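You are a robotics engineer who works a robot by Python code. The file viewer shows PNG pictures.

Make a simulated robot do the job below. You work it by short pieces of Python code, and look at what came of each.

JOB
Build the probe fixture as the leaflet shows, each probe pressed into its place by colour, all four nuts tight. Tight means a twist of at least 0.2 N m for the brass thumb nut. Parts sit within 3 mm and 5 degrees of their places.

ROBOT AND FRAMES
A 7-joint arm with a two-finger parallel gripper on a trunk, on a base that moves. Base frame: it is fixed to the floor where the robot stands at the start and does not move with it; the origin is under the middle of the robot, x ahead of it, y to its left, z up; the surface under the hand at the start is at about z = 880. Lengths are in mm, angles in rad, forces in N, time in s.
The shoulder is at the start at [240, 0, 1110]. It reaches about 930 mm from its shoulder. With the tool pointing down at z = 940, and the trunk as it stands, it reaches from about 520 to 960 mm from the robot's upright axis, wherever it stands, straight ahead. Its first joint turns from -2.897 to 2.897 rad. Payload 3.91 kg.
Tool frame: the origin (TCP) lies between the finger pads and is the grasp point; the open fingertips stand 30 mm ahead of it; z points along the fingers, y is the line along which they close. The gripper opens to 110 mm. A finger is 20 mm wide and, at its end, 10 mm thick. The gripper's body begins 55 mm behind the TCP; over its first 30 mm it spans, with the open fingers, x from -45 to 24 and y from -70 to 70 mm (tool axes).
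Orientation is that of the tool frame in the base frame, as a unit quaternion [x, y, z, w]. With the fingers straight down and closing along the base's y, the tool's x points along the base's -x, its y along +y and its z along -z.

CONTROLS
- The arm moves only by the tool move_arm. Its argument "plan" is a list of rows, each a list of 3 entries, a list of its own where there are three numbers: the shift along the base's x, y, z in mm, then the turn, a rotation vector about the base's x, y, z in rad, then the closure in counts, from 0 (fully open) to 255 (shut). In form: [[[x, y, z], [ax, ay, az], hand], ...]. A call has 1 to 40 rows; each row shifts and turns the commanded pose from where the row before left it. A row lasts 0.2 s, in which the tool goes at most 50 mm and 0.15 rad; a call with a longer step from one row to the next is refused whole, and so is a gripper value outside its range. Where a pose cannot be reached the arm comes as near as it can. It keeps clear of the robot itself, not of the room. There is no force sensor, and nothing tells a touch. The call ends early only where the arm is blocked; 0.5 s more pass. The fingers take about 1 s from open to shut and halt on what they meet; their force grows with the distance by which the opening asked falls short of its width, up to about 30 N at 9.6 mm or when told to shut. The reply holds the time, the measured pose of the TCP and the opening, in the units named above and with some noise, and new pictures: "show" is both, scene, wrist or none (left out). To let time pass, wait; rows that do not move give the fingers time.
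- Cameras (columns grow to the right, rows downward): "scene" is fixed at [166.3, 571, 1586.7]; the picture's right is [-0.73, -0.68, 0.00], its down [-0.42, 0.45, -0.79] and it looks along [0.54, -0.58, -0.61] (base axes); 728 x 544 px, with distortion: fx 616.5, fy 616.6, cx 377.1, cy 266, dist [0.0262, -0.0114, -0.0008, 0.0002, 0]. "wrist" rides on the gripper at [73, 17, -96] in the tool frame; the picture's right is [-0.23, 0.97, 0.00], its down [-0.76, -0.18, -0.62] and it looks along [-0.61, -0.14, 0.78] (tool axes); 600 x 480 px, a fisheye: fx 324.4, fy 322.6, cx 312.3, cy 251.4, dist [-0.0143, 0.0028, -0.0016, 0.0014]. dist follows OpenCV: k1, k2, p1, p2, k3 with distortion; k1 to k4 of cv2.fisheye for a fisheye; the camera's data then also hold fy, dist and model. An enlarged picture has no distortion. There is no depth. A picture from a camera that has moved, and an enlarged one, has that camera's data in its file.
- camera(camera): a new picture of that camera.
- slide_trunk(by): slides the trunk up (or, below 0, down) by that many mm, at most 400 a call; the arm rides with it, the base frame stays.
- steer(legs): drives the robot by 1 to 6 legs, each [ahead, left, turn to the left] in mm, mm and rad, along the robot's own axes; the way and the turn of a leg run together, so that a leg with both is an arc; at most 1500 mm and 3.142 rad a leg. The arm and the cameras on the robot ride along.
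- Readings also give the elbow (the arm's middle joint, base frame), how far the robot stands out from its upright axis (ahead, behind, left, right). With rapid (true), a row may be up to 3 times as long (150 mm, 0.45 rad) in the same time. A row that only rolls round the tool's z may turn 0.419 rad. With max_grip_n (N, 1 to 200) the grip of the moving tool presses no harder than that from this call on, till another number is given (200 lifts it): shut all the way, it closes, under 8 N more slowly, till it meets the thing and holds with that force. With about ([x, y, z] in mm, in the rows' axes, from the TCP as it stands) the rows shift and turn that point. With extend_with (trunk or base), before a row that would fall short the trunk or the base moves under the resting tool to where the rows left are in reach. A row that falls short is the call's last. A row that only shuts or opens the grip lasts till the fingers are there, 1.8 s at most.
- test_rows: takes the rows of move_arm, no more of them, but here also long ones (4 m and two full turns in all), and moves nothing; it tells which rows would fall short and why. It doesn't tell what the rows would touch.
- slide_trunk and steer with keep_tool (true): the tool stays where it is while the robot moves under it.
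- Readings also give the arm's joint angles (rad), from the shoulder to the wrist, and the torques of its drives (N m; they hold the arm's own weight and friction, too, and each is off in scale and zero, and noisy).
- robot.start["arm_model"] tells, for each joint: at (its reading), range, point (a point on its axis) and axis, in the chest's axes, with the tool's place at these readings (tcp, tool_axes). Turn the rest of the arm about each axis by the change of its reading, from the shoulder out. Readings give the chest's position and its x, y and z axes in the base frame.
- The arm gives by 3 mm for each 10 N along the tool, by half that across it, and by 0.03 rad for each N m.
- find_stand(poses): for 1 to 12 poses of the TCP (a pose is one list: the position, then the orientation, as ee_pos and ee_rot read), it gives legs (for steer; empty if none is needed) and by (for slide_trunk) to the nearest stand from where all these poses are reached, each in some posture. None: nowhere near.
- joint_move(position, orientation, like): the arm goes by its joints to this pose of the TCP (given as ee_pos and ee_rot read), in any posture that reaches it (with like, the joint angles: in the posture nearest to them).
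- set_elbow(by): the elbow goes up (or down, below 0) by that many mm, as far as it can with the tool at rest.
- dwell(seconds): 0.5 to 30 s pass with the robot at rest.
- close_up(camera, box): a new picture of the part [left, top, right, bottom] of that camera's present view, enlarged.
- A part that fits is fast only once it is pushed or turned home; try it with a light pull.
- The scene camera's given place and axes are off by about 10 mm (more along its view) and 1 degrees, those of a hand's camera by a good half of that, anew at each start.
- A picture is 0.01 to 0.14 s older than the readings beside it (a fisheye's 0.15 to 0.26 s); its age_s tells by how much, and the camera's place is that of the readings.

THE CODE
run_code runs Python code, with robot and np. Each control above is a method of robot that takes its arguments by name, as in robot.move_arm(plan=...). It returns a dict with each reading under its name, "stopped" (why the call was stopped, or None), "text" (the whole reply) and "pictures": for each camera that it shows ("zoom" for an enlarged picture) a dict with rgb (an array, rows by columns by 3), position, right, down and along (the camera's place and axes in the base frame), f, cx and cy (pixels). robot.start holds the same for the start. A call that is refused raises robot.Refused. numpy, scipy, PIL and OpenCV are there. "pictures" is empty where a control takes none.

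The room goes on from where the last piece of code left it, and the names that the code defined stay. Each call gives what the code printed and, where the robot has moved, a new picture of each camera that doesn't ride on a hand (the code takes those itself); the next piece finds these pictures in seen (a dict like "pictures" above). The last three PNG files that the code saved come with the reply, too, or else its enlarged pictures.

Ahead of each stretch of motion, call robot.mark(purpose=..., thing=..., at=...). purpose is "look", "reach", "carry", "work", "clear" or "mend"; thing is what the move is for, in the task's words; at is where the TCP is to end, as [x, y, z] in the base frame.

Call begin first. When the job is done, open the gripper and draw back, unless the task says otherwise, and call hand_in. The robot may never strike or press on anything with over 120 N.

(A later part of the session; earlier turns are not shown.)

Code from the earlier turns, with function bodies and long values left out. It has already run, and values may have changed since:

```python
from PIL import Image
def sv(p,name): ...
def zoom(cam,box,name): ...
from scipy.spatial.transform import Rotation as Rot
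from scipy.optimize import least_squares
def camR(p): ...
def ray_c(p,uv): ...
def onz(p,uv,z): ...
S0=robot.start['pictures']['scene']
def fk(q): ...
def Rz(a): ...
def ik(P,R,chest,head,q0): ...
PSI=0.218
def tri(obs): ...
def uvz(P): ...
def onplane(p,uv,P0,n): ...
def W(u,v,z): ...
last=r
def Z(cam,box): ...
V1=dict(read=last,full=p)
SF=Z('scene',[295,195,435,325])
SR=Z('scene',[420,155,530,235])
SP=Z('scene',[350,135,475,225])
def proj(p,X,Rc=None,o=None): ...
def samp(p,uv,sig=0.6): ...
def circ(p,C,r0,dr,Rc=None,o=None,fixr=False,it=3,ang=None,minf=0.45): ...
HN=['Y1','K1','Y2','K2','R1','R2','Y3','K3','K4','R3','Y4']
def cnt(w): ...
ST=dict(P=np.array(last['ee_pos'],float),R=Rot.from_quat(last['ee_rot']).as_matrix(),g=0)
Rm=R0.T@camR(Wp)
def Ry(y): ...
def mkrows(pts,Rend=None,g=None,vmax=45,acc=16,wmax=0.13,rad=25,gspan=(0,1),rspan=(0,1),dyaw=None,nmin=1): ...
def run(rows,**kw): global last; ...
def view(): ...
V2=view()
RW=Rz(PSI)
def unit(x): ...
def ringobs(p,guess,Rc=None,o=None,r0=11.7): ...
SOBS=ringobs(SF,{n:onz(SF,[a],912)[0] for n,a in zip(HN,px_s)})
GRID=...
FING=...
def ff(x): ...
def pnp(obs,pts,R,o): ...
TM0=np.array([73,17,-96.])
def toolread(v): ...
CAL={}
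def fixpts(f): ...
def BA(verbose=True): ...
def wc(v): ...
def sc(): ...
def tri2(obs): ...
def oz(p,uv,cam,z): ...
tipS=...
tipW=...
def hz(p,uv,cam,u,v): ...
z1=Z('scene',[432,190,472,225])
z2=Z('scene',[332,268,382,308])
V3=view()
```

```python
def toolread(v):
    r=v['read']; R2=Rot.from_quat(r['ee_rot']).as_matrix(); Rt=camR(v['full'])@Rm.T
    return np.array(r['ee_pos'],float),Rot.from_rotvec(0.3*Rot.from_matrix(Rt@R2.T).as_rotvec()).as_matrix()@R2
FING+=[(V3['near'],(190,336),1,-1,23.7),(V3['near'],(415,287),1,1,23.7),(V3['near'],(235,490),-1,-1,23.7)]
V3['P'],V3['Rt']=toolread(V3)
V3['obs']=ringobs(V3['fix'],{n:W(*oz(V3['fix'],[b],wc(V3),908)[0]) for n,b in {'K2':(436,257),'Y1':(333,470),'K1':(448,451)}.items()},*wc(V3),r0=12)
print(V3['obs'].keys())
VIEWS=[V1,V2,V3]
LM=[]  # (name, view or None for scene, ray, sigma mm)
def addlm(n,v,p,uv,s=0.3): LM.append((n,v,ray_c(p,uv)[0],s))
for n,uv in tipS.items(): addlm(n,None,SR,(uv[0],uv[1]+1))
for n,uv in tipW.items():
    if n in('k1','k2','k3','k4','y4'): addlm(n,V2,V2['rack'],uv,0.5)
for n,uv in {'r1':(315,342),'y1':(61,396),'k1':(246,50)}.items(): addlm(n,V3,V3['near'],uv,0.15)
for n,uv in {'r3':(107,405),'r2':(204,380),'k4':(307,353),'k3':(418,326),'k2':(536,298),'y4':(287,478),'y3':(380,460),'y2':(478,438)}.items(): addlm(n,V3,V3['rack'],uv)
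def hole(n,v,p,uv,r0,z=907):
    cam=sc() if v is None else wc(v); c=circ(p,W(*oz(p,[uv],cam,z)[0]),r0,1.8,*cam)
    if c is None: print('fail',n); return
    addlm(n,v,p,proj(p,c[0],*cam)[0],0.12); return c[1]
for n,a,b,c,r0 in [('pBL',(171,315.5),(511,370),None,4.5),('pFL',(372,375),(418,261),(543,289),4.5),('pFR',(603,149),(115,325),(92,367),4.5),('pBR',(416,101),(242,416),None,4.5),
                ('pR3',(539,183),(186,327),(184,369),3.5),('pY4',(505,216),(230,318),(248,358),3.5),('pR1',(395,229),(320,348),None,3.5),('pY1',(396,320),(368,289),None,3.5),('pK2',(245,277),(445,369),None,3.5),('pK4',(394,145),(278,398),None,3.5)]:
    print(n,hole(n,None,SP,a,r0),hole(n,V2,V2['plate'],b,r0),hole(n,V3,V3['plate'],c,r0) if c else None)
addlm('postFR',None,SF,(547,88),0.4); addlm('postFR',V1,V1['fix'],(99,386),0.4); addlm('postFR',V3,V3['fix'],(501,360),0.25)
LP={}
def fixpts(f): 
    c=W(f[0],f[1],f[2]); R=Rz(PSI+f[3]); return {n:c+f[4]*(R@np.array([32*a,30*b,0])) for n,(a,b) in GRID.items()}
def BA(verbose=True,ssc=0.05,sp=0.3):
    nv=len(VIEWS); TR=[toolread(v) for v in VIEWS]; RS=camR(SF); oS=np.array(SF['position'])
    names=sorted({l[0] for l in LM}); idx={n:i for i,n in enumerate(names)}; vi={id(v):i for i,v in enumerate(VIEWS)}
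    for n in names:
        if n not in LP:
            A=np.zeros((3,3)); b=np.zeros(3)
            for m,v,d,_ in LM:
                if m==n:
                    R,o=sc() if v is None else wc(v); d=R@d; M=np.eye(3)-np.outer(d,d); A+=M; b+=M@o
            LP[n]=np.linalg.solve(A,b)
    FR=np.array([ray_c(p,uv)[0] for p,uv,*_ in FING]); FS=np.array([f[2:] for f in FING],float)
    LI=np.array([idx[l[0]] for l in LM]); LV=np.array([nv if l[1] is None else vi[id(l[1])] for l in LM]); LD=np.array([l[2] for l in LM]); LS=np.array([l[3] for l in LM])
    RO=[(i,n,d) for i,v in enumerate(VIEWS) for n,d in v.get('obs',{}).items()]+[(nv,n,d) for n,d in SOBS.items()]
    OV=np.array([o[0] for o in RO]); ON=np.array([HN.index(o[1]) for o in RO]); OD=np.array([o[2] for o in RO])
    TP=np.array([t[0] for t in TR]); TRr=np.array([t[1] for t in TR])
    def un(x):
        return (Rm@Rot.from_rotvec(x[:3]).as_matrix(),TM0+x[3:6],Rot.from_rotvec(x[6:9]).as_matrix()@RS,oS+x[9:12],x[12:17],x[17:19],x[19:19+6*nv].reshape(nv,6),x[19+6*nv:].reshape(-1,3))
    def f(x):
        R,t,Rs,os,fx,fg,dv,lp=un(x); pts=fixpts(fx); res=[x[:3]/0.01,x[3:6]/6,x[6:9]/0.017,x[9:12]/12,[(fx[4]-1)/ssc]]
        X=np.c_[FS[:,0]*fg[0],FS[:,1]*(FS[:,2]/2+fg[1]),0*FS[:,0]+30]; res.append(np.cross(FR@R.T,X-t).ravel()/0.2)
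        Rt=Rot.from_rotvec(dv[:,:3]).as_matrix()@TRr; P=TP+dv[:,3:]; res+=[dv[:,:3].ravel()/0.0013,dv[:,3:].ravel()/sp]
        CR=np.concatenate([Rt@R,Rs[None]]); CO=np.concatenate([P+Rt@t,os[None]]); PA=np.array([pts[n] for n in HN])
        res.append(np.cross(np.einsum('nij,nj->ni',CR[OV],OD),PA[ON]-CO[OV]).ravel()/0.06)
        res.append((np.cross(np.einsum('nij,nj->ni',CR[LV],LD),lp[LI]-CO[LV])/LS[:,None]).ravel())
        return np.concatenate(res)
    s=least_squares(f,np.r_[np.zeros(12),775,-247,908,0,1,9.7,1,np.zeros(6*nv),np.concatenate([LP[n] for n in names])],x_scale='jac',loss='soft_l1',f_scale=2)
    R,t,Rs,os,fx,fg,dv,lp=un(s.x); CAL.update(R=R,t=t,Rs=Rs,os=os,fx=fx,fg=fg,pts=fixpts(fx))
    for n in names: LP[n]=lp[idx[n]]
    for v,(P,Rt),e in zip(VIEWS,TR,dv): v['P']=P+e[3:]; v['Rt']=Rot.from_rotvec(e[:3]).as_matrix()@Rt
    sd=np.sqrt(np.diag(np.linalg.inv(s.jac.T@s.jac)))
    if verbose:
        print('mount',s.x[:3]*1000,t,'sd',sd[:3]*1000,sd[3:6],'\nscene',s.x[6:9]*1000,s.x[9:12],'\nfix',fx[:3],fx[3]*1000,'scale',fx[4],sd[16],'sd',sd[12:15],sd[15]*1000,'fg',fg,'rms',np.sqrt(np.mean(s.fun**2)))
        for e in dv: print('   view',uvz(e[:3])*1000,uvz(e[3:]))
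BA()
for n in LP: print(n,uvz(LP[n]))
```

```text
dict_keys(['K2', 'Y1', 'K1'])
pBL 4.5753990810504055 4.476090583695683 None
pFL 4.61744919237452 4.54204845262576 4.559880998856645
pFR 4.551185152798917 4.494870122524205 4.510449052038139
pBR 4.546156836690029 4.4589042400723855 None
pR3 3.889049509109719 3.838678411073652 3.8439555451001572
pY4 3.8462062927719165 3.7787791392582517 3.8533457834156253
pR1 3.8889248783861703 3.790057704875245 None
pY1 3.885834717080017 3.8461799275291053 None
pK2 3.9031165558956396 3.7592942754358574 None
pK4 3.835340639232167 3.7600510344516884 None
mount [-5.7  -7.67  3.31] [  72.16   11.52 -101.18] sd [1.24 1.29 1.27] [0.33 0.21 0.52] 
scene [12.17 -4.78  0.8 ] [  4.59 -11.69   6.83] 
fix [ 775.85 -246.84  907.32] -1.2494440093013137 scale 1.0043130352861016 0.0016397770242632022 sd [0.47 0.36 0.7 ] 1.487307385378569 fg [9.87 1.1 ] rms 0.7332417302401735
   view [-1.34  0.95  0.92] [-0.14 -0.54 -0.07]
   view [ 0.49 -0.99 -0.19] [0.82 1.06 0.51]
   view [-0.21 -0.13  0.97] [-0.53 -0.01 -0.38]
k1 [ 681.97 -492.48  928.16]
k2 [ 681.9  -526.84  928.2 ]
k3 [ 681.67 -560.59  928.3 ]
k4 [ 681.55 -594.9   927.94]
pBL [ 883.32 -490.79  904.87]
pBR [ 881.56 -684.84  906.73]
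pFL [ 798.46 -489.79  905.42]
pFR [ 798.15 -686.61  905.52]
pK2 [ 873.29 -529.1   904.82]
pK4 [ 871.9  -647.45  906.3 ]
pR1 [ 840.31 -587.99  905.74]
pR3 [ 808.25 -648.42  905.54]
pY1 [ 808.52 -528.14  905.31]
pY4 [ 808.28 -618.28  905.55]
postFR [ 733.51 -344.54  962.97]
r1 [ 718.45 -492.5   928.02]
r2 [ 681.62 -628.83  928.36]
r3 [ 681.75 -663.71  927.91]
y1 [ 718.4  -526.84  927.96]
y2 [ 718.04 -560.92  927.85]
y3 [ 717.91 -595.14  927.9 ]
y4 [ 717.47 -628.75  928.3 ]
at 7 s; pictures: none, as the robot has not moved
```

```python
BA(ssc=0.0005)
for n in ['r1','y1','k1','r3','postFR']: print(n,uvz(LP[n]))
from PIL import ImageDraw
def overlay(p,cam,curves,name,scale=1,pts=()):
    im=Image.fromarray(p['rgb']); im=im.resize((im.width*scale,im.height*scale),Image.BICUBIC); d=ImageDraw.Draw(im)
    for X,col in curves:
        uv=(proj(p,X,*cam)+0.5)*scale-0.5
        for a in uv: d.point(tuple(a),fill=col)
    for X,col in pts:
        a=(proj(p,X,*cam)[0]+0.5)*scale-0.5; d.line([a[0]-4,a[1],a[0]+4,a[1]],fill=col); d.line([a[0],a[1]-4,a[0],a[1]+4],fill=col)
    im.save(name); return im
def ring(C,r,n=90,R=np.eye(3)):
    a=np.linspace(0,2*np.pi,n,endpoint=False); return np.array(C)+r*np.c_[np.cos(a),np.sin(a),0*a]@R.T
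t=LP['r1']; dz=np.array([0,0,1.])
cur=[(ring(t-dz*15,7),'cyan'),(ring(t-dz*35,7),'lime'),(ring(t-dz*36,8.7),'blue'),(ring(t-dz*46,8.7),'blue')]
zz=Z('wrist',[290,130,355,195]); overlay(zz,wc(V3),cur,'a.png',pts=[(t,'white')])
overlay(z1,sc(),cur,'b.png',pts=[(t,'white')])
```

```text
mount [-5.38 -7.31  3.28] [  72.13   11.46 -101.2 ] sd [1.24 1.31 1.3 ] [0.33 0.21 0.52] 
scene [12.31 -4.67  0.96] [  6.61 -15.     5.24] 
fix [ 775.26 -247.35  908.27] -1.114227353867216 scale 1.0003111970762093 0.0005172137607046551 sd [0.41 0.33 0.58] 1.5447078119037743 fg [9.87 1.1 ] rms 0.754375545888564
   view [-1.53  1.03  0.81] [-0.29 -1.43 -0.33]
   view [ 0.28 -1.04 -0.28] [0.66 0.53 0.54]
   view [ 0.09 -0.15  1.25] [-0.56  0.25 -0.12]
r1 [ 718.18 -492.19  928.77]
y1 [ 718.14 -526.41  928.69]
k1 [ 681.83 -492.19  928.9 ]
r3 [ 681.68 -662.83  928.58]
postFR [ 733.12 -344.71  963.68]
at 7 s; pictures: a.png, b.png
```

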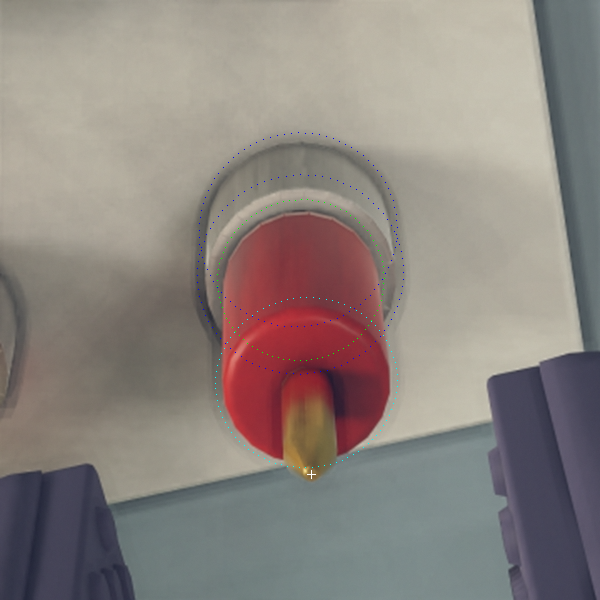

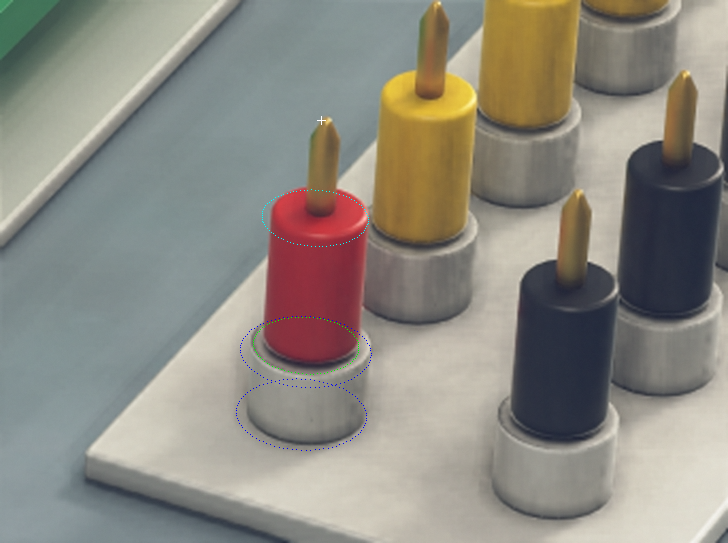

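```python
OFF=V3['P']-ST['P']; print(uvz(OFF))
RC=Rot.from_rotvec(-W(0.2,2.0,-1.0)/1000).as_matrix()
def RT(y=0): return Rz(y)@RC@Ry(0)
tgt=LP['r1'].copy(); tgt[2]=929
robot.mark(purpose='reach',thing='red probe',at=tgt.tolist())
rows=mkrows([tgt-OFF],RT(),acc=12)
r=run(rows+[[[0,0,0],[0,0,0],255]])
G1=view(); G1['near']=Z('wrist',[280,160,380,260]); sv(G1['near'],'a.png')
G1['rack']=Z('wrist',[180,90,400,280]); sv(G1['rack'],'b.png')
G1['scene']=Z('scene',[425,175,485,230]); sv(G1['scene'],'c.png')
```

```text
[-0.58  0.34  2.08]
t 9.2 uvz [ 719.23 -491.48  927.1 ] err [0.47 1.04 0.18] rot mrad [ 0.42  3.99 -2.55] w 11.3 q [1.419, 1.595, -1.525, 2.199, -1.524, 1.593, -2.361] tq [-0.56, 13.34, 9.2, -0.6, -0.03, -0.09, 0.05]
at 9 s; pictures: scene, a.png, b.png, c.png
```

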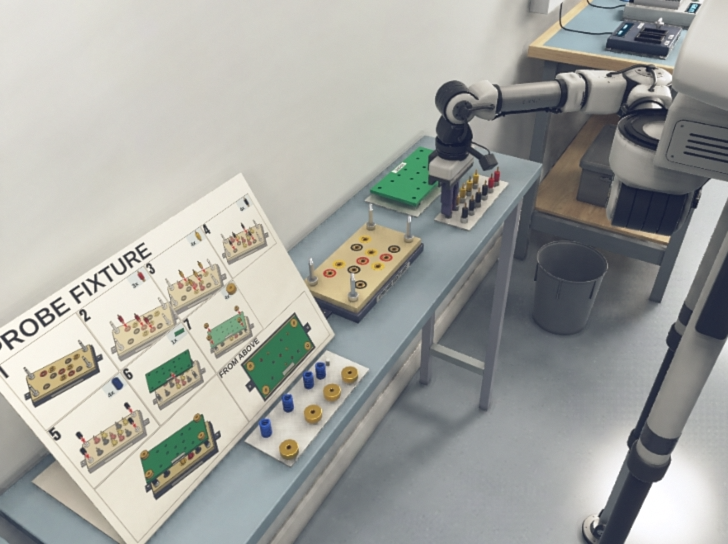

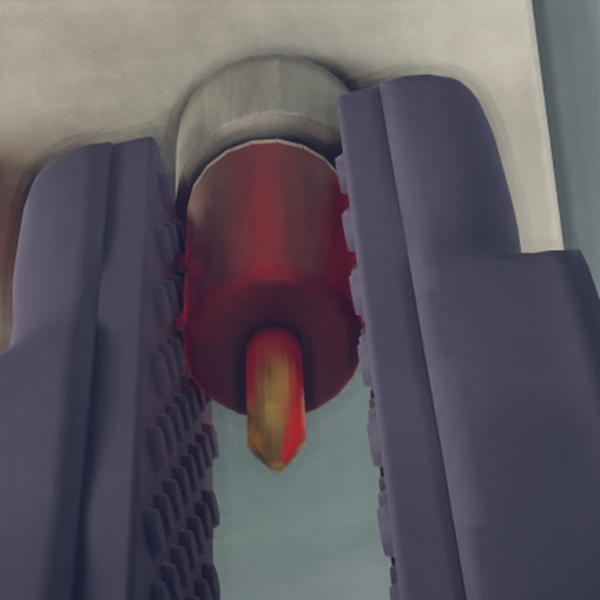

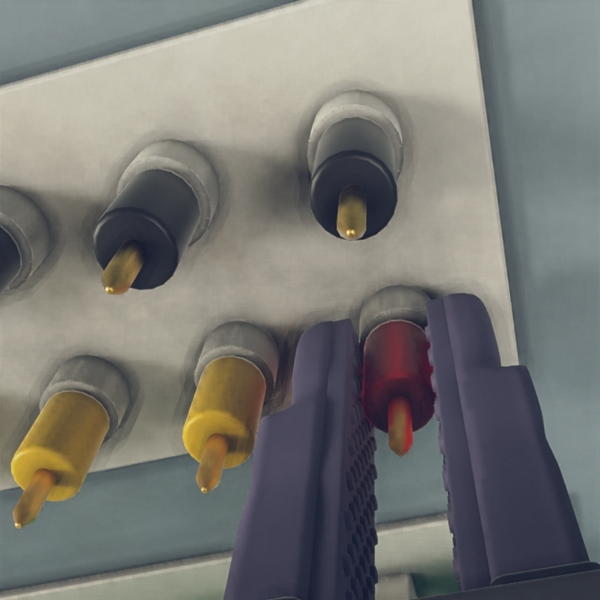

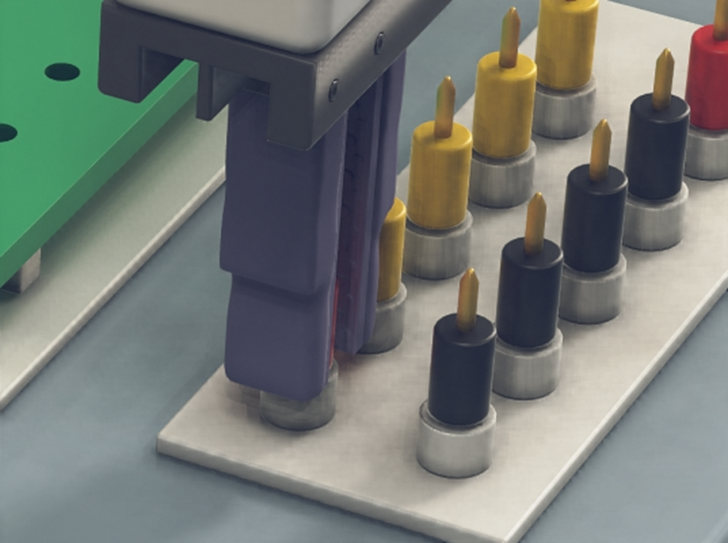

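```python
G1['P'],G1['Rt']=toolread(G1); G1['obs']={}
for n,uv in {'k1':(351,236),'k2':(110,290),'y1':(204,490),'y2':(18,526)}.items(): addlm(n,G1,G1['rack'],uv,0.15)
VIEWS=[V1,V2,V3,G1]; BA(ssc=0.0005)
print(uvz(G1['P']),uvz(LP['r1']))
print('tip in tool',G1['Rt'].T@(LP['r1']-G1['P']))
def toolz(p,uv,z):
    d=ray_c(p,uv)@CAL['R'].T; return CAL['t']+d*((z-CAL['t'][2])/d[:,2])[:,None]
def tooly(p,uv,y):
    d=ray_c(p,uv)@CAL['R'].T; return CAL['t']+d*((y-CAL['t'][1])/d[:,1])[:,None]
print(toolz(G1['near'],[(277,468)],(G1['Rt'].T@(LP['r1']-G1['P']))[2]))
print('finger outline',[toolz(G1['near'],[uv],z) for uv,z in [((155,137),30),((338,95),30)]])
for i in range(3):
    p=robot.camera(camera='wrist'); print(p['text'],p['pictures']['wrist']['position'])
```

```text
mount [-5.78 -6.76  2.8 ] [  72.2    11.4  -101.16] sd [1.23 1.21 1.18] [0.33 0.2  0.52] 
scene [12.28 -4.67  1.72] [  6.34 -15.24   5.29] 
fix [ 775.42 -247.05  908.45] -0.3572290820874328 scale 1.000167222893994 0.0004937381904444355 sd [0.41 0.37 0.58] 1.2827714604616318 fg [9.89 1.1 ] rms 0.7610510938050447
   view [-1.65  1.07  0.86] [-0.23 -1.15 -0.23]
   view [ 0.25 -0.99 -0.27] [0.82 0.81 0.69]
   view [-0.29 -0.3   0.99] [-0.19  0.68 -0.01]
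   view [0.39 0.06 0.4 ] [-0.29 -0.49 -0.25]
[ 718.93 -491.97  926.85] [ 718.48 -491.76  929.04]
tip in tool [ 0.46  0.22 -2.2 ]
[[ 0.13 -0.53 -2.2 ]]
finger outline [array([[ 9.81, -7.1 , 30.  ]]), array([[ 9.99,  7.26, 30.  ]])]
taken [ 734.4 -323.1 1022.4]
taken [ 734.4 -323.1 1022.4]
taken [ 734.4 -323.1 1022.4]
at 9 s; pictures: none, as the robot has not moved
```

```python
def Pu(): return uvz(ST['P'])
H=uvz(CAL['pts']['R1']); c=Pu()
robot.mark(purpose='carry',thing='red probe',at=W(H[0],H[1],940).tolist())
r=run(mkrows([W(c[0],c[1],1022),W(H[0]+0.3,H[1]-0.3,1022),W(H[0]+0.3,H[1]-0.3,956)],rad=[40,45]))
def fixview(hide=()):
    v=view(); v['P'],v['Rt']=toolread(v); cam=wc(v); v['obs']={}; v['zs']=[]
    px=proj(v['full'],np.array([CAL['pts'][n] for n in HN]),*cam)
    for n,a in zip(HN,px):
        if n in hide or not(25<a[0]<575 and 25<a[1]<300): continue
        z=Z('wrist',[max(0,a[0]-50),max(0,a[1]-50),min(600,a[0]+50),a[1]+50])
        c=circ(z,CAL['pts'][n],12,2.5,*cam,minf=0.45)
        if c is not None and abs(c[1]-12)<0.25: v['obs'][n]=ray_c(z,proj(z,c[0],*cam))[0]
    return v
A1=fixview(); print(A1['obs'].keys()); sv(A1['full'],'a.png')
A1['near']=Z('wrist',[280,160,380,260]); sv(A1['near'],'b.png')
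a=proj(S0,CAL['pts']['R1']+[0,0,12],*sc())[0]; A1['scene']=Z('scene',[a[0]-30,a[1]-25,a[0]+30,a[1]+20]); sv(A1['scene'],'c.png')
```

```text
t 12.0 uvz [ 775.13 -246.99  957.4 ] err [-0.6   0.36  1.4 ] rot mrad [ 0.42  3.99 -2.55] w 11.3 q [0.735, 1.735, -1.539, 2.012, -1.41, 1.529, -1.866] tq [-0.28, 13.79, 9.36, -1.61, -0.09, -0.09, 0.11] 
dict_keys([])
at 12 s; pictures: scene, a.png, b.png, c.png
```

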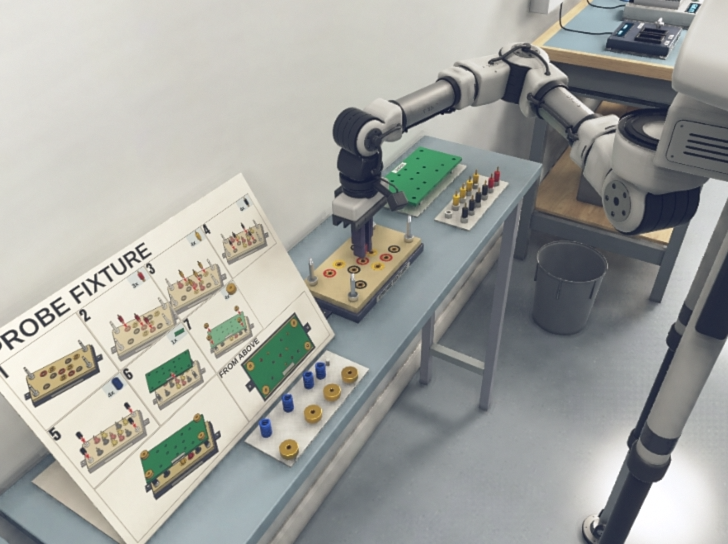

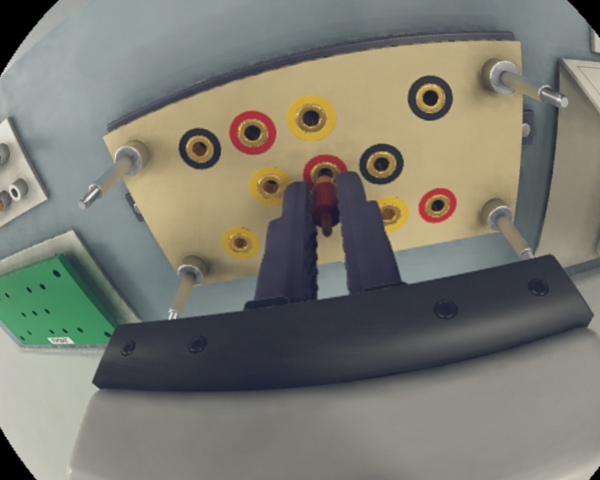

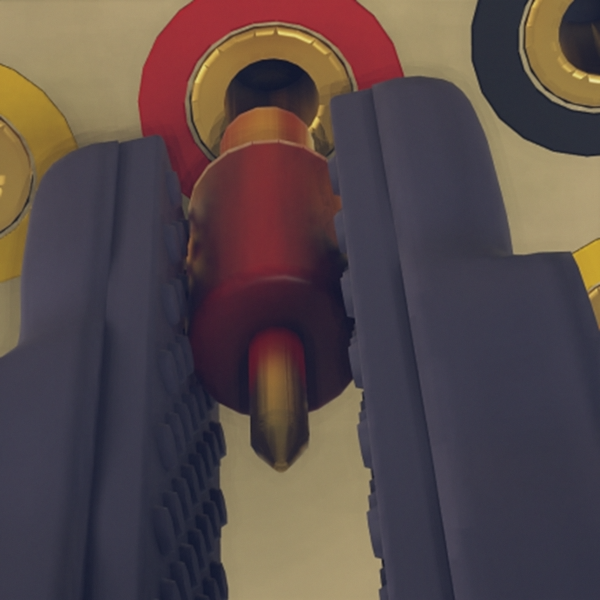

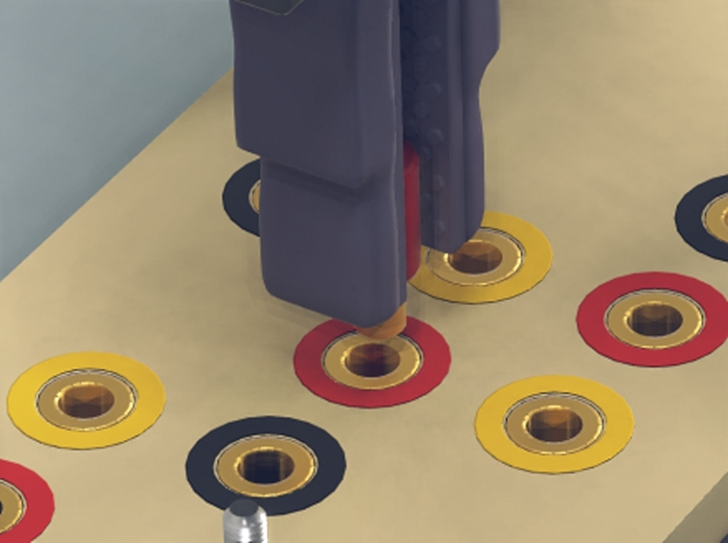

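```python
cam=wc(A1)
px=proj(A1['full'],np.array([CAL['pts'][n] for n in HN]),*cam)
for n,a in zip(HN,px):
    z=Z('wrist',[max(0,a[0]-50),max(0,a[1]-50),min(600,a[0]+50),a[1]+50])
    c=circ(z,CAL['pts'][n],12,2.5,*cam,minf=0.3)
    print(n,a,None if c is None else (uvz(c[0]-CAL['pts'][n]),np.array(c[1:])))
    if n=='Y3': overlay(z,cam,[(ring(CAL['pts'][n],12),'cyan')],'a.png')
overlay(A1['scene'],sc(),[(ring(CAL['pts'][n],12),'cyan') for n in HN],'b.png')
```

```text
Y1 [238.17 247.81] None
K1 [285.72 238.39] None
Y2 [268.85 191.17] (array([-1.81,  1.8 ,  0.  ]), array([11.64,  0.79,  0.04]))
K2 [195.6  152.49] (array([-0.95,  2.76,  0.  ]), array([11.61,  1.  ,  0.04]))
R1 [324.72 179.01] (array([-1.97,  0.9 ,  0.  ]), array([11.56,  0.53,  0.04]))
R2 [249.64 136.1 ] (array([-0.97,  1.84,  0.  ]), array([11.6 ,  1.  ,  0.04]))
Y3 [309.88 120.99] (array([-0.96,  0.92,  0.  ]), array([11.59,  1.  ,  0.03]))
K3 [382.2  168.05] (array([-1.86,  0.01,  0.  ]), array([11.61,  1.  ,  0.04]))
K4 [432.82 100.08] (array([-0.93, -0.91,  0.  ]), array([11.59,  1.  ,  0.04]))
R3 [439.33 209.9 ] (array([-2.66, -0.81,  0.  ]), array([11.68,  1.  ,  0.06]))
Y4 [388.95 218.91] (array([-2.63, -0.02,  0.  ]), array([11.71,  0.61,  0.04]))
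at 12 s; pictures: a.png, b.png
```

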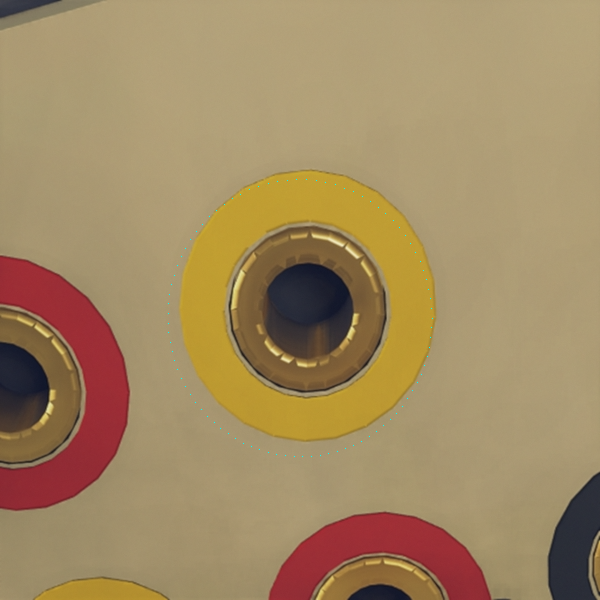

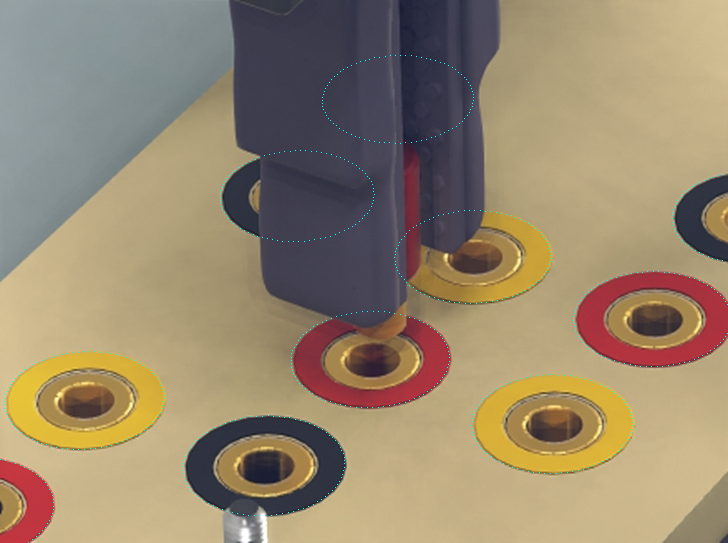

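```python
def dwell(s=0.5):
    global last
    r=robot.dwell(seconds=s); last=r; e=np.array(r['ee_pos'])-ST['P']
    print('t',r['clock'],'uvz',uvz(r['ee_pos']),'err',uvz(e),r['ee_rot'],'w',r['gripper_width'],'q',r['joint angles'],'tq',r['joint torques']); return r
dwell()
def fixview(hide=(),minf=0.5):
    v=view(); v['P'],v['Rt']=toolread(v); cam=wc(v); v['obs']={}; v['info']={}
    px=proj(v['full'],np.array([CAL['pts'][n] for n in HN]),*cam)
    for n,a in zip(HN,px):
        if n in hide or not(25<a[0]<575 and 25<a[1]<300): continue
        z=Z('wrist',[max(0,a[0]-50),max(0,a[1]-50),min(600,a[0]+50),a[1]+50])
        c=circ(z,CAL['pts'][n],12,2.5,*cam,minf=minf)
        if c is not None and abs(c[1]-12)<0.5 and c[3]<0.08: v['obs'][n]=ray_c(z,proj(z,c[0],*cam))[0]; v['info'][n]=np.r_[uvz(c[0]-CAL['pts'][n])[:2],c[1:]]
    return v
A1=fixview()
for n,i in A1['info'].items(): print(n,i)
A1['near']=Z('wrist',[280,160,380,260]); sv(A1['near'],'a.png')
a=proj(S0,CAL['pts']['R1']+[0,0,12],*sc())[0]; A1['scene']=Z('scene',[a[0]-30,a[1]-25,a[0]+30,a[1]+20]); sv(A1['scene'],'b.png')
R,o,e=pnp(A1['obs'],CAL['pts'],*wc(A1)); Rt=R@CAL['R'].T; print(uvz(o-Rt@CAL['t']),uvz(Rot.from_matrix(Rt@Ry(0).T).as_rotvec())*1000,e)
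```

```text
t 12.5 uvz [ 774.97 -247.26  957.6 ] err [-0.76  0.09  1.6 ] [-0.108, 0.994, 0.0, -0.001] w 11.3 q [0.735, 1.735, -1.539, 2.012, -1.408, 1.529, -1.868] tq [-0.57, 14.88, 9.56, -1.09, -0.02, -0.1, 0.08]
Y1 [ 0.36  0.44 12.12  1.    0.05]
Y2 [ 0.05  0.74 12.08  0.77  0.04]
K2 [-0.29  0.57 12.07  1.    0.04]
R2 [-0.29  0.8  12.05  1.    0.04]
Y3 [-0.26  1.02 12.04  1.    0.03]
K3 [ 0.07  1.25 12.07  1.    0.04]
K4 [-0.19  1.46 12.04  1.    0.04]
R3 [ 0.41  1.47 12.11  1.    0.06]
Y4 [ 0.42  1.17 12.14  0.62  0.04]
[ 775.67 -248.34  956.39] [ 0.79  4.44 -1.28] 0.014535829896366186
at 12 s; pictures: scene, a.png, b.png
```

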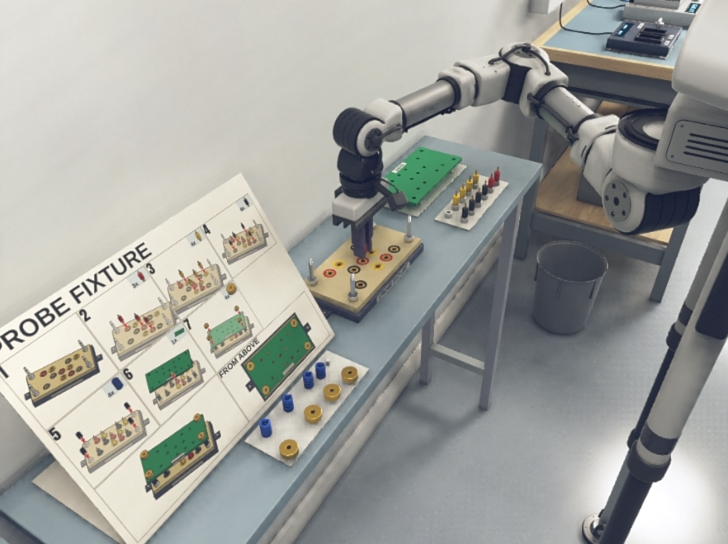

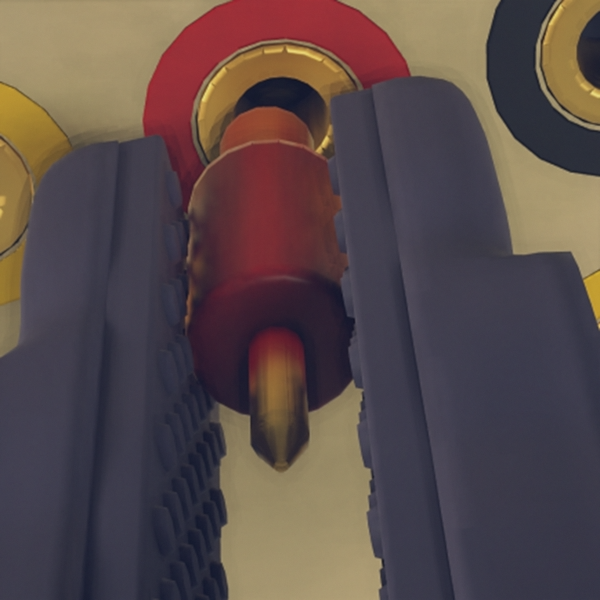

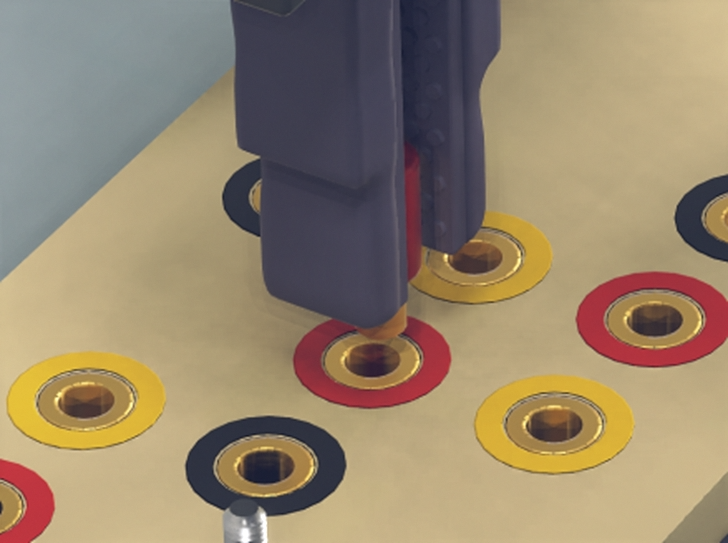

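```python
import inspect
V1['sp']=1.5; V2['sp']=4; V3['sp']=4; V1['sr']=0.002; V2['sr']=0.004; V3['sr']=0.004
def BA(verbose=True,ssc=0.0005):
    nv=len(VIEWS); TR=[toolread(v) for v in VIEWS]; RS=camR(SF); oS=np.array(SF['position'])
    SPv=np.array([v.get('sp',0.35) for v in VIEWS])[:,None]; SRv=np.array([v.get('sr',0.0013) for v in VIEWS])[:,None]
    names=sorted({l[0] for l in LM}); idx={n:i for i,n in enumerate(names)}; vi={id(v):i for i,v in enumerate(VIEWS)}
    for n in names:
        if n not in LP:
            A=np.zeros((3,3)); b=np.zeros(3)
            for m,v,d,_ in LM:
                if m==n:
                    R,o=sc() if v is None else wc(v); d=R@d; M=np.eye(3)-np.outer(d,d); A+=M; b+=M@o
            LP[n]=np.linalg.solve(A,b)
    FR=np.array([ray_c(p,uv)[0] for p,uv,*_ in FING]); FS=np.array([f[2:] for f in FING],float)
    LI=np.array([idx[l[0]] for l in LM]); LV=np.array([nv if l[1] is None else vi[id(l[1])] for l in LM]); LD=np.array([l[2] for l in LM]); LS=np.array([l[3] for l in LM])
    RO=[(i,n,d) for i,v in enumerate(VIEWS) for n,d in v.get('obs',{}).items()]+[(nv,n,d) for n,d in SOBS.items()]
    OV=np.array([o[0] for o in RO]); ON=np.array([HN.index(o[1]) for o in RO]); OD=np.array([o[2] for o in RO])
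    TP=np.array([t[0] for t in TR]); TRr=np.array([t[1] for t in TR])
    def un(x):
        return (Rm@Rot.from_rotvec(x[:3]).as_matrix(),TM0+x[3:6],Rot.from_rotvec(x[6:9]).as_matrix()@RS,oS+x[9:12],x[12:17],x[17:19],x[19:19+6*nv].reshape(nv,6),x[19+6*nv:].reshape(-1,3))
    def f(x):
        R,t,Rs,os,fx,fg,dv,lp=un(x); pts=fixpts(fx); res=[x[:3]/0.01,x[3:6]/6,x[6:9]/0.017,x[9:12]/12,[(fx[4]-1)/ssc]]
        X=np.c_[FS[:,0]*fg[0],FS[:,1]*(FS[:,2]/2+fg[1]),0*FS[:,0]+30]; res.append(np.cross(FR@R.T,X-t).ravel()/0.2)
        Rt=Rot.from_rotvec(dv[:,:3]).as_matrix()@TRr; P=TP+dv[:,3:]; res+=[(dv[:,:3]/SRv).ravel(),(dv[:,3:]/SPv).ravel()]
        CR=np.concatenate([Rt@R,Rs[None]]); CO=np.concatenate([P+Rt@t,os[None]]); PA=np.array([pts[n] for n in HN])
        res.append(np.cross(np.einsum('nij,nj->ni',CR[OV],OD),PA[ON]-CO[OV]).ravel()/0.05)
        res.append((np.cross(np.einsum('nij,nj->ni',CR[LV],LD),lp[LI]-CO[LV])/LS[:,None]).ravel())
        return np.concatenate(res)
    s=least_squares(f,np.r_[np.zeros(12),775,-247,908,0,1,9.7,1,np.zeros(6*nv),np.concatenate([LP[n] for n in names])],x_scale='jac',loss='soft_l1',f_scale=2)
    R,t,Rs,os,fx,fg,dv,lp=un(s.x); CAL.update(R=R,t=t,Rs=Rs,os=os,fx=fx,fg=fg,pts=fixpts(fx))
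    for n in names: LP[n]=lp[idx[n]]
    for v,(P,Rt),e in zip(VIEWS,TR,dv): v['P']=P+e[3:]; v['Rt']=Rot.from_rotvec(e[:3]).as_matrix()@Rt
    sd=np.sqrt(np.diag(np.linalg.inv(s.jac.T@s.jac)))
    if verbose:
        print('mount',s.x[:3]*1000,t,'sd',sd[:3]*1000,sd[3:6],'\nscene',s.x[6:9]*1000,s.x[9:12],'\nfix',fx[:3],fx[3]*1000,'scale',fx[4],sd[16],'sd',sd[12:15],sd[15]*1000,'fg',fg,'rms',np.sqrt(np.mean(s.fun**2)))
        for e in dv: print('   view',uvz(e[:3])*1000,uvz(e[3:]))
FING=[f for f in FING if f[4]>100]+[(V2['fl'],(404,69),1,-1,59.8),(V2['fl'],(456,207),-1,-1,59.8),(V2['fr'],(73,123),1,1,59.8),(V3['near'],(190,336),1,-1,23.7),(V3['near'],(415,287),1,1,23.7),(V3['near'],(235,490),-1,-1,23.7),(A1['near'],(163,137),1,-1,11.3),(A1['near'],(331,95),1,1,11.3)]
VIEWS=[V1,V2,V3,G1,A1]; BA(ssc=0.05); BA()
print('TCP',uvz(A1['P']),'hole',uvz(CAL['pts']['R1']),'r1',uvz(LP['r1']),'G1',uvz(G1['P']))
A1['n2']=Z('wrist',[305,160,345,200]); A1['s2']=Z('scene',[a[0]-10,a[1]-6,a[0]+10,a[1]+12])
sv(A1['n2'],'a.png'); sv(A1['s2'],'b.png')
```

```text
mount [-3.47 -7.52  3.87] [  71.78   11.38 -101.18] sd [1.36 1.56 1.41] [0.3  0.24 0.44] 
scene [12.18 -4.71  0.1 ] [  7.36 -13.55   5.97] 
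fix [ 775.35 -246.14  909.52] -1.8708565281941325 scale 0.9997857309004229 0.002190322264595012 sd [0.5  0.33 0.63] 1.7255263855445266 fg [9.83 1.04] rms 0.6715297508021536
   view [-0.96 -0.46  0.99] [-0.19 -0.48  1.01]
   view [-0.43 -2.   -0.47] [0.73 1.83 1.9 ]
   view [-0.7  -2.27  0.96] [-0.78  1.72  1.2 ]
   view [-0.01 -0.07  0.2 ] [-0.43  0.13 -0.03]
   view [-0.3   0.55  0.65] [ 0.44 -0.13 -0.05]
mount [-3.48 -7.51  3.87] [  71.78   11.37 -101.18] sd [1.36 1.56 1.41] [0.3  0.24 0.44] 
scene [12.18 -4.71  0.12] [  7.24 -13.42   6.07] 
fix [ 775.37 -246.12  909.49] -1.8576487726073247 scale 0.999989404339374 0.00048750730778282807 sd [0.45 0.3  0.53] 1.7217158912904515 fg [9.83 1.04] rms 0.6715556550722455
   view [-0.96 -0.46  0.99] [-0.19 -0.44  1.04]
   view [-0.43 -2.   -0.47] [0.73 1.85 1.92]
   view [-0.74 -2.3   0.94] [-0.78  1.7   1.2 ]
   view [-0.01 -0.07  0.2 ] [-0.44  0.12 -0.03]
   view [-0.3   0.55  0.65] [ 0.45 -0.11 -0.05]
TCP [ 775.41 -247.37  957.55] hole [ 775.37 -246.12  909.49] r1 [ 718.09 -490.8   930.01] G1 [ 718.79 -491.37  927.07]
at 12 s; pictures: a.png, b.png
```

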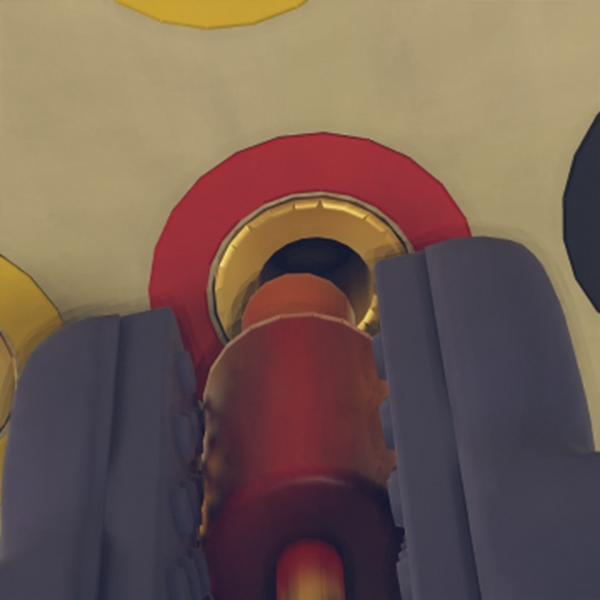

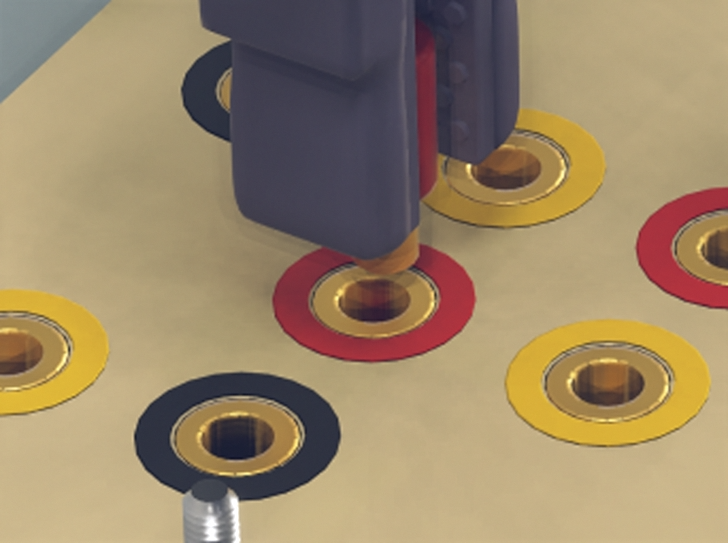

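```python
def fitcirc(sets,C0,r0,fixr=False,fixz=False):
    def f(x):
        z=C0[2] if fixz else x[2]; rr=r0 if fixr else x[3]
        return np.concatenate([np.linalg.norm(oz(p,uv,cam,z)[:,:2]-x[:2],axis=1)-rr for p,uv,cam in sets]+[[1e-4*(x[2]-C0[2]),1e-4*(x[3]-r0)]])
    s=least_squares(f,np.r_[C0,r0]); return s.x,s.fun
wa=[(245,302),(262,283),(290,273),(320,277),(345,297),(353,312)]; sa=[(356,265),(370,273),(390,275),(408,270),(419,256)]
x,e=fitcirc([(A1['n2'],wa,wc(A1)),(A1['s2'],sa,sc())],[775,-247,916],4); print(x,e)
x2,e=fitcirc([(A1['n2'],wa,wc(A1)),(A1['s2'],sa,sc())],[775,-247,916],4,fixr=True); print(x2,e)
print('shank in tool',A1['Rt'].T@(W(*x2[:3])-A1['P']))
print('tip in tool',toolz(A1['near'],[(280,469)],-2.9))
c=circ(A1['s2'],CAL['pts']['Y3'],4.2,1,*sc()); print('bore',c[1:],uvz(c[0]-CAL['pts']['Y3']))
C=W(*x2[:3]); cur=[(ring(C,4),'cyan'),(ring(C+[0,0,11],6.5),'lime'),(ring(CAL['pts']['R1'],4.2),'white'),(ring(C+[0,0,30],6.5),'lime')]
overlay(A1['near'],wc(A1),cur,'a.png',pts=[(C+[0,0,45],'white')]); overlay(A1['s2'],sc(),cur,'b.png')
```

```text
[ 774.28 -247.4   915.49    3.88] [-0.02 -0.11 -0.19 -0.15 -0.02  0.17 -0.07 -0.05  0.07  0.19  0.19 -0.   -0.  ]
[ 774.39 -247.46  915.52    4.  ] [-0.12 -0.14 -0.18 -0.13 -0.04  0.11 -0.17 -0.06  0.11  0.23  0.14 -0.    0.  ]
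shank in tool [ 0.96 -0.11 42.02]
tip in tool [[ 0.44 -0.31 -2.9 ]]
bore (np.float64(4.202978559362278), np.float64(0.9333333333333333), 0.0777820476941525) [-0.35  0.22  0.  ]
at 12 s; pictures: a.png, b.png
```

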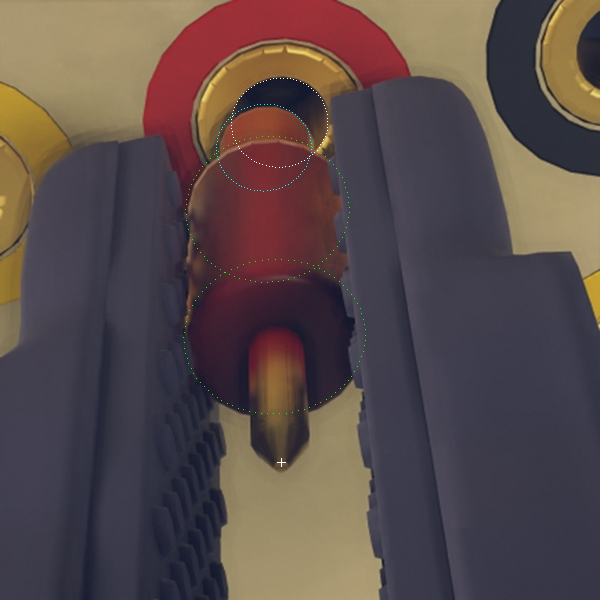

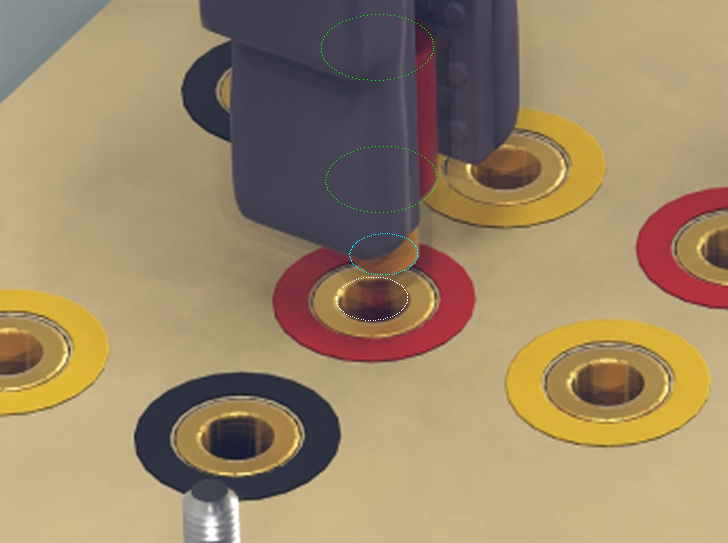

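```python
ZR=lambda n=1:[[[0,0,0],[0,0,0],ST['g']] for _ in range(n)]
def row(d,g=None,yaw=0): return [W(*d).tolist(),[0,0,float(yaw)],int(ST['g'] if g is None else g)]
SH=A1['Rt'].T@(W(*x2[:3])-A1['P'])
robot.mark(purpose='work',thing='red probe, press into its socket',at=W(776.3,-246,940).tolist())
r=run([row((0.95,1.3,-2.5)),row((0,0,-2))]+ZR(2))
def pose(v):
    R,o,e=pnp(v['obs'],CAL['pts'],*wc(v)); v['Rt']=R@CAL['R'].T; v['P']=o-v['Rt']@CAL['t']; return e
A2=fixview(); e=pose(A2)
print(len(A2['obs']),e,'TCP',uvz(A2['P']),'shank-hole',uvz(A2['P']+A2['Rt']@SH-CAL['pts']['R1']))
A2['s2']=Z('scene',[a[0]-10,a[1]-6,a[0]+10,a[1]+12]); sv(A2['s2'],'b.png'); sv(Z('wrist',[280,160,380,260]),'a.png')
```

```text
t 13.3 uvz [ 776.53 -245.76  953.2 ] err [-0.15  0.28  1.7 ] rot mrad [ 0.42  3.99 -2.55] w 11.3 q [0.728, 1.73, -1.548, 2.007, -1.417, 1.524, -1.866] tq [-0.31, 14.53, 9.25, -1.31, -0.03, -0.09, 0.05] 
9 0.01457619490892121 TCP [ 776.61 -245.79  953.19] shank-hole [0.17 0.21 1.68]
at 13 s; pictures: scene, b.png, a.png
```

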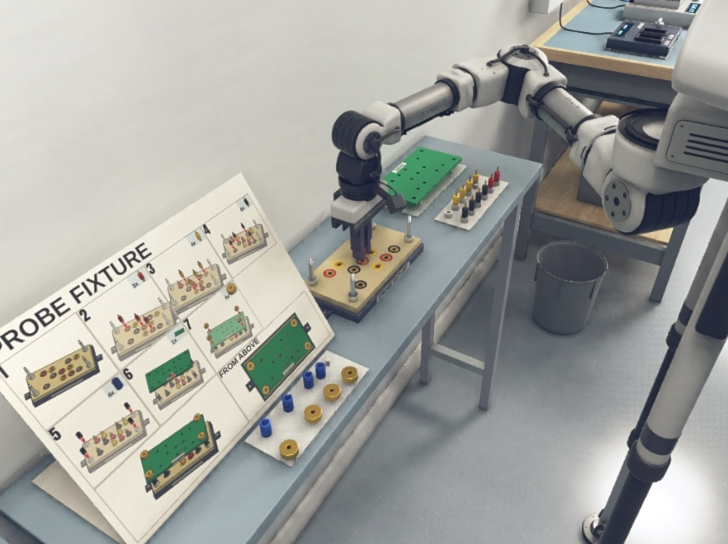

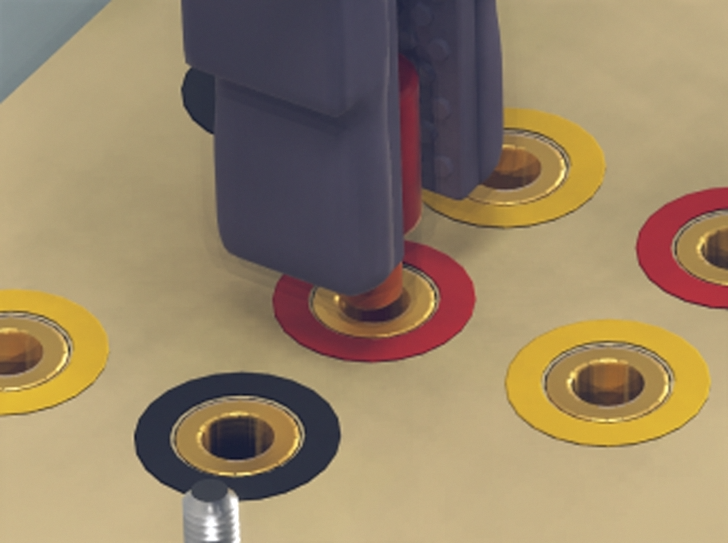

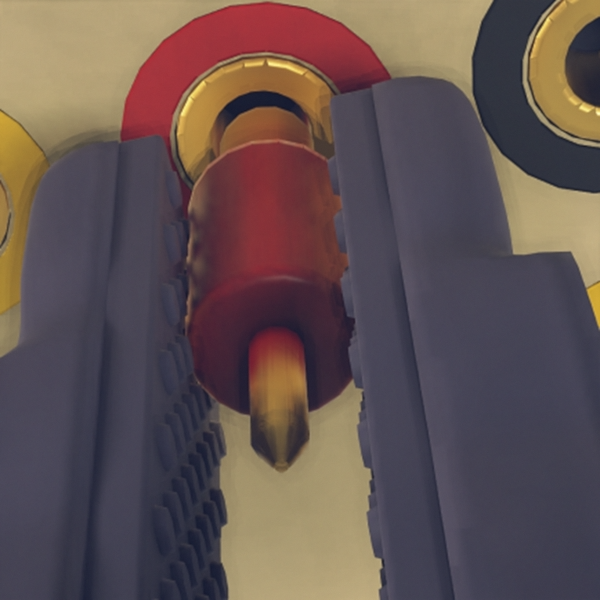

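```python
r=run([row((-0.15,-0.2,-2.5)),row((0,0,-3.5)),row((0,0,-4)),row((0,0,-3))]+ZR(2))
A3=fixview(); e=pose(A3)
print(len(A3['obs']),e,'TCP',uvz(A3['P']),'shank-hole',uvz(A3['P']+A3['Rt']@SH-CAL['pts']['R1']))
sv(Z('scene',[a[0]-10,a[1]-6,a[0]+10,a[1]+12]),'b.png'); sv(Z('wrist',[280,160,380,260]),'a.png')
```

```text
t 14.6 uvz [ 776.96 -246.57  943.2 ] err [ 0.44 -0.33  4.7 ] rot mrad [ 4.4   3.56 -4.53] w 11.3 q [0.731, 1.716, -1.567, 2.012, -1.436, 1.508, -1.866] tq [-0.27, 13.13, 6.46, -1.13, -0.34, 0.19, 0.04] 
9 0.01037085161842612 TCP [ 776.33 -246.31  943.67] shank-hole [-0.04 -0.16 -7.84]
at 15 s; pictures: scene, b.png, a.png
```

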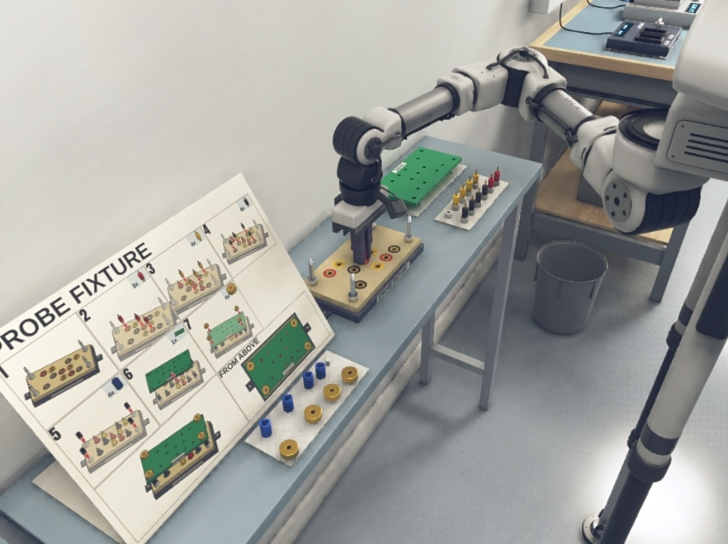

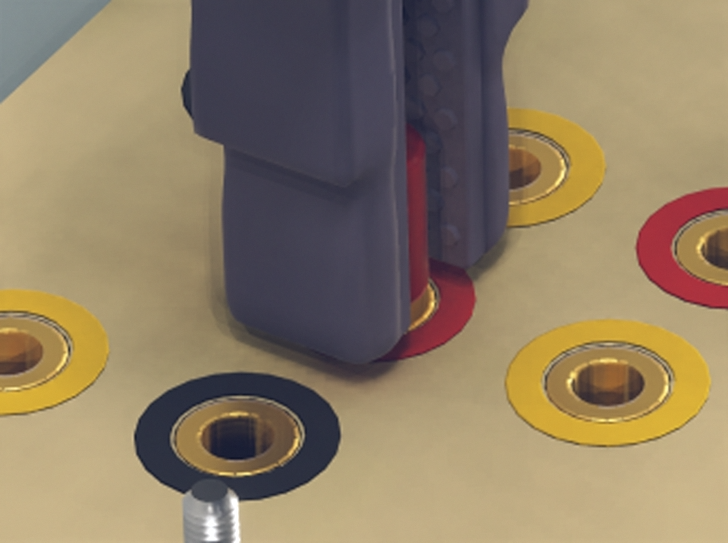

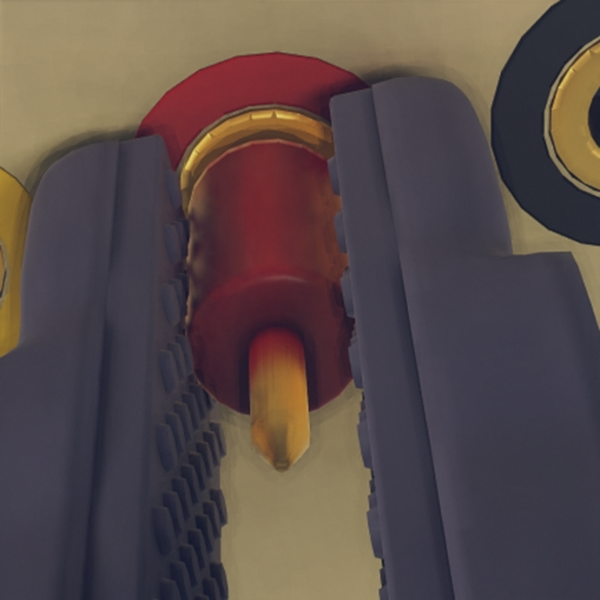

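```python
r=run([row((0,0,-2.5)),row((0,0,-2.5))]+ZR(2))
A4=fixview(); e=pose(A4)
print(len(A4['obs']),e,'TCP',uvz(A4['P']),'shank-hole',uvz(A4['P']+A4['Rt']@SH-CAL['pts']['R1']))
sv(Z('scene',[a[0]-10,a[1]-6,a[0]+10,a[1]+12]),'b.png'); sv(Z('wrist',[280,160,380,260]),'a.png')
```

```text
t 15.5 uvz [ 777.43 -245.86  941.  ] err [0.9  0.39 7.5 ] rot mrad [ 2.19  1.78 -4.53] w 11.3 q [0.728, 1.712, -1.574, 2.012, -1.445, 1.506, -1.862] tq [-0.58, 12.19, 5.85, -0.93, 0.03, -0.29, 0.03] 
9 0.014247075034395611 TCP [ 776.26 -246.2   940.02] shank-hole [ -0.    -0.1  -11.49]
at 16 s; pictures: scene, b.png, a.png
```

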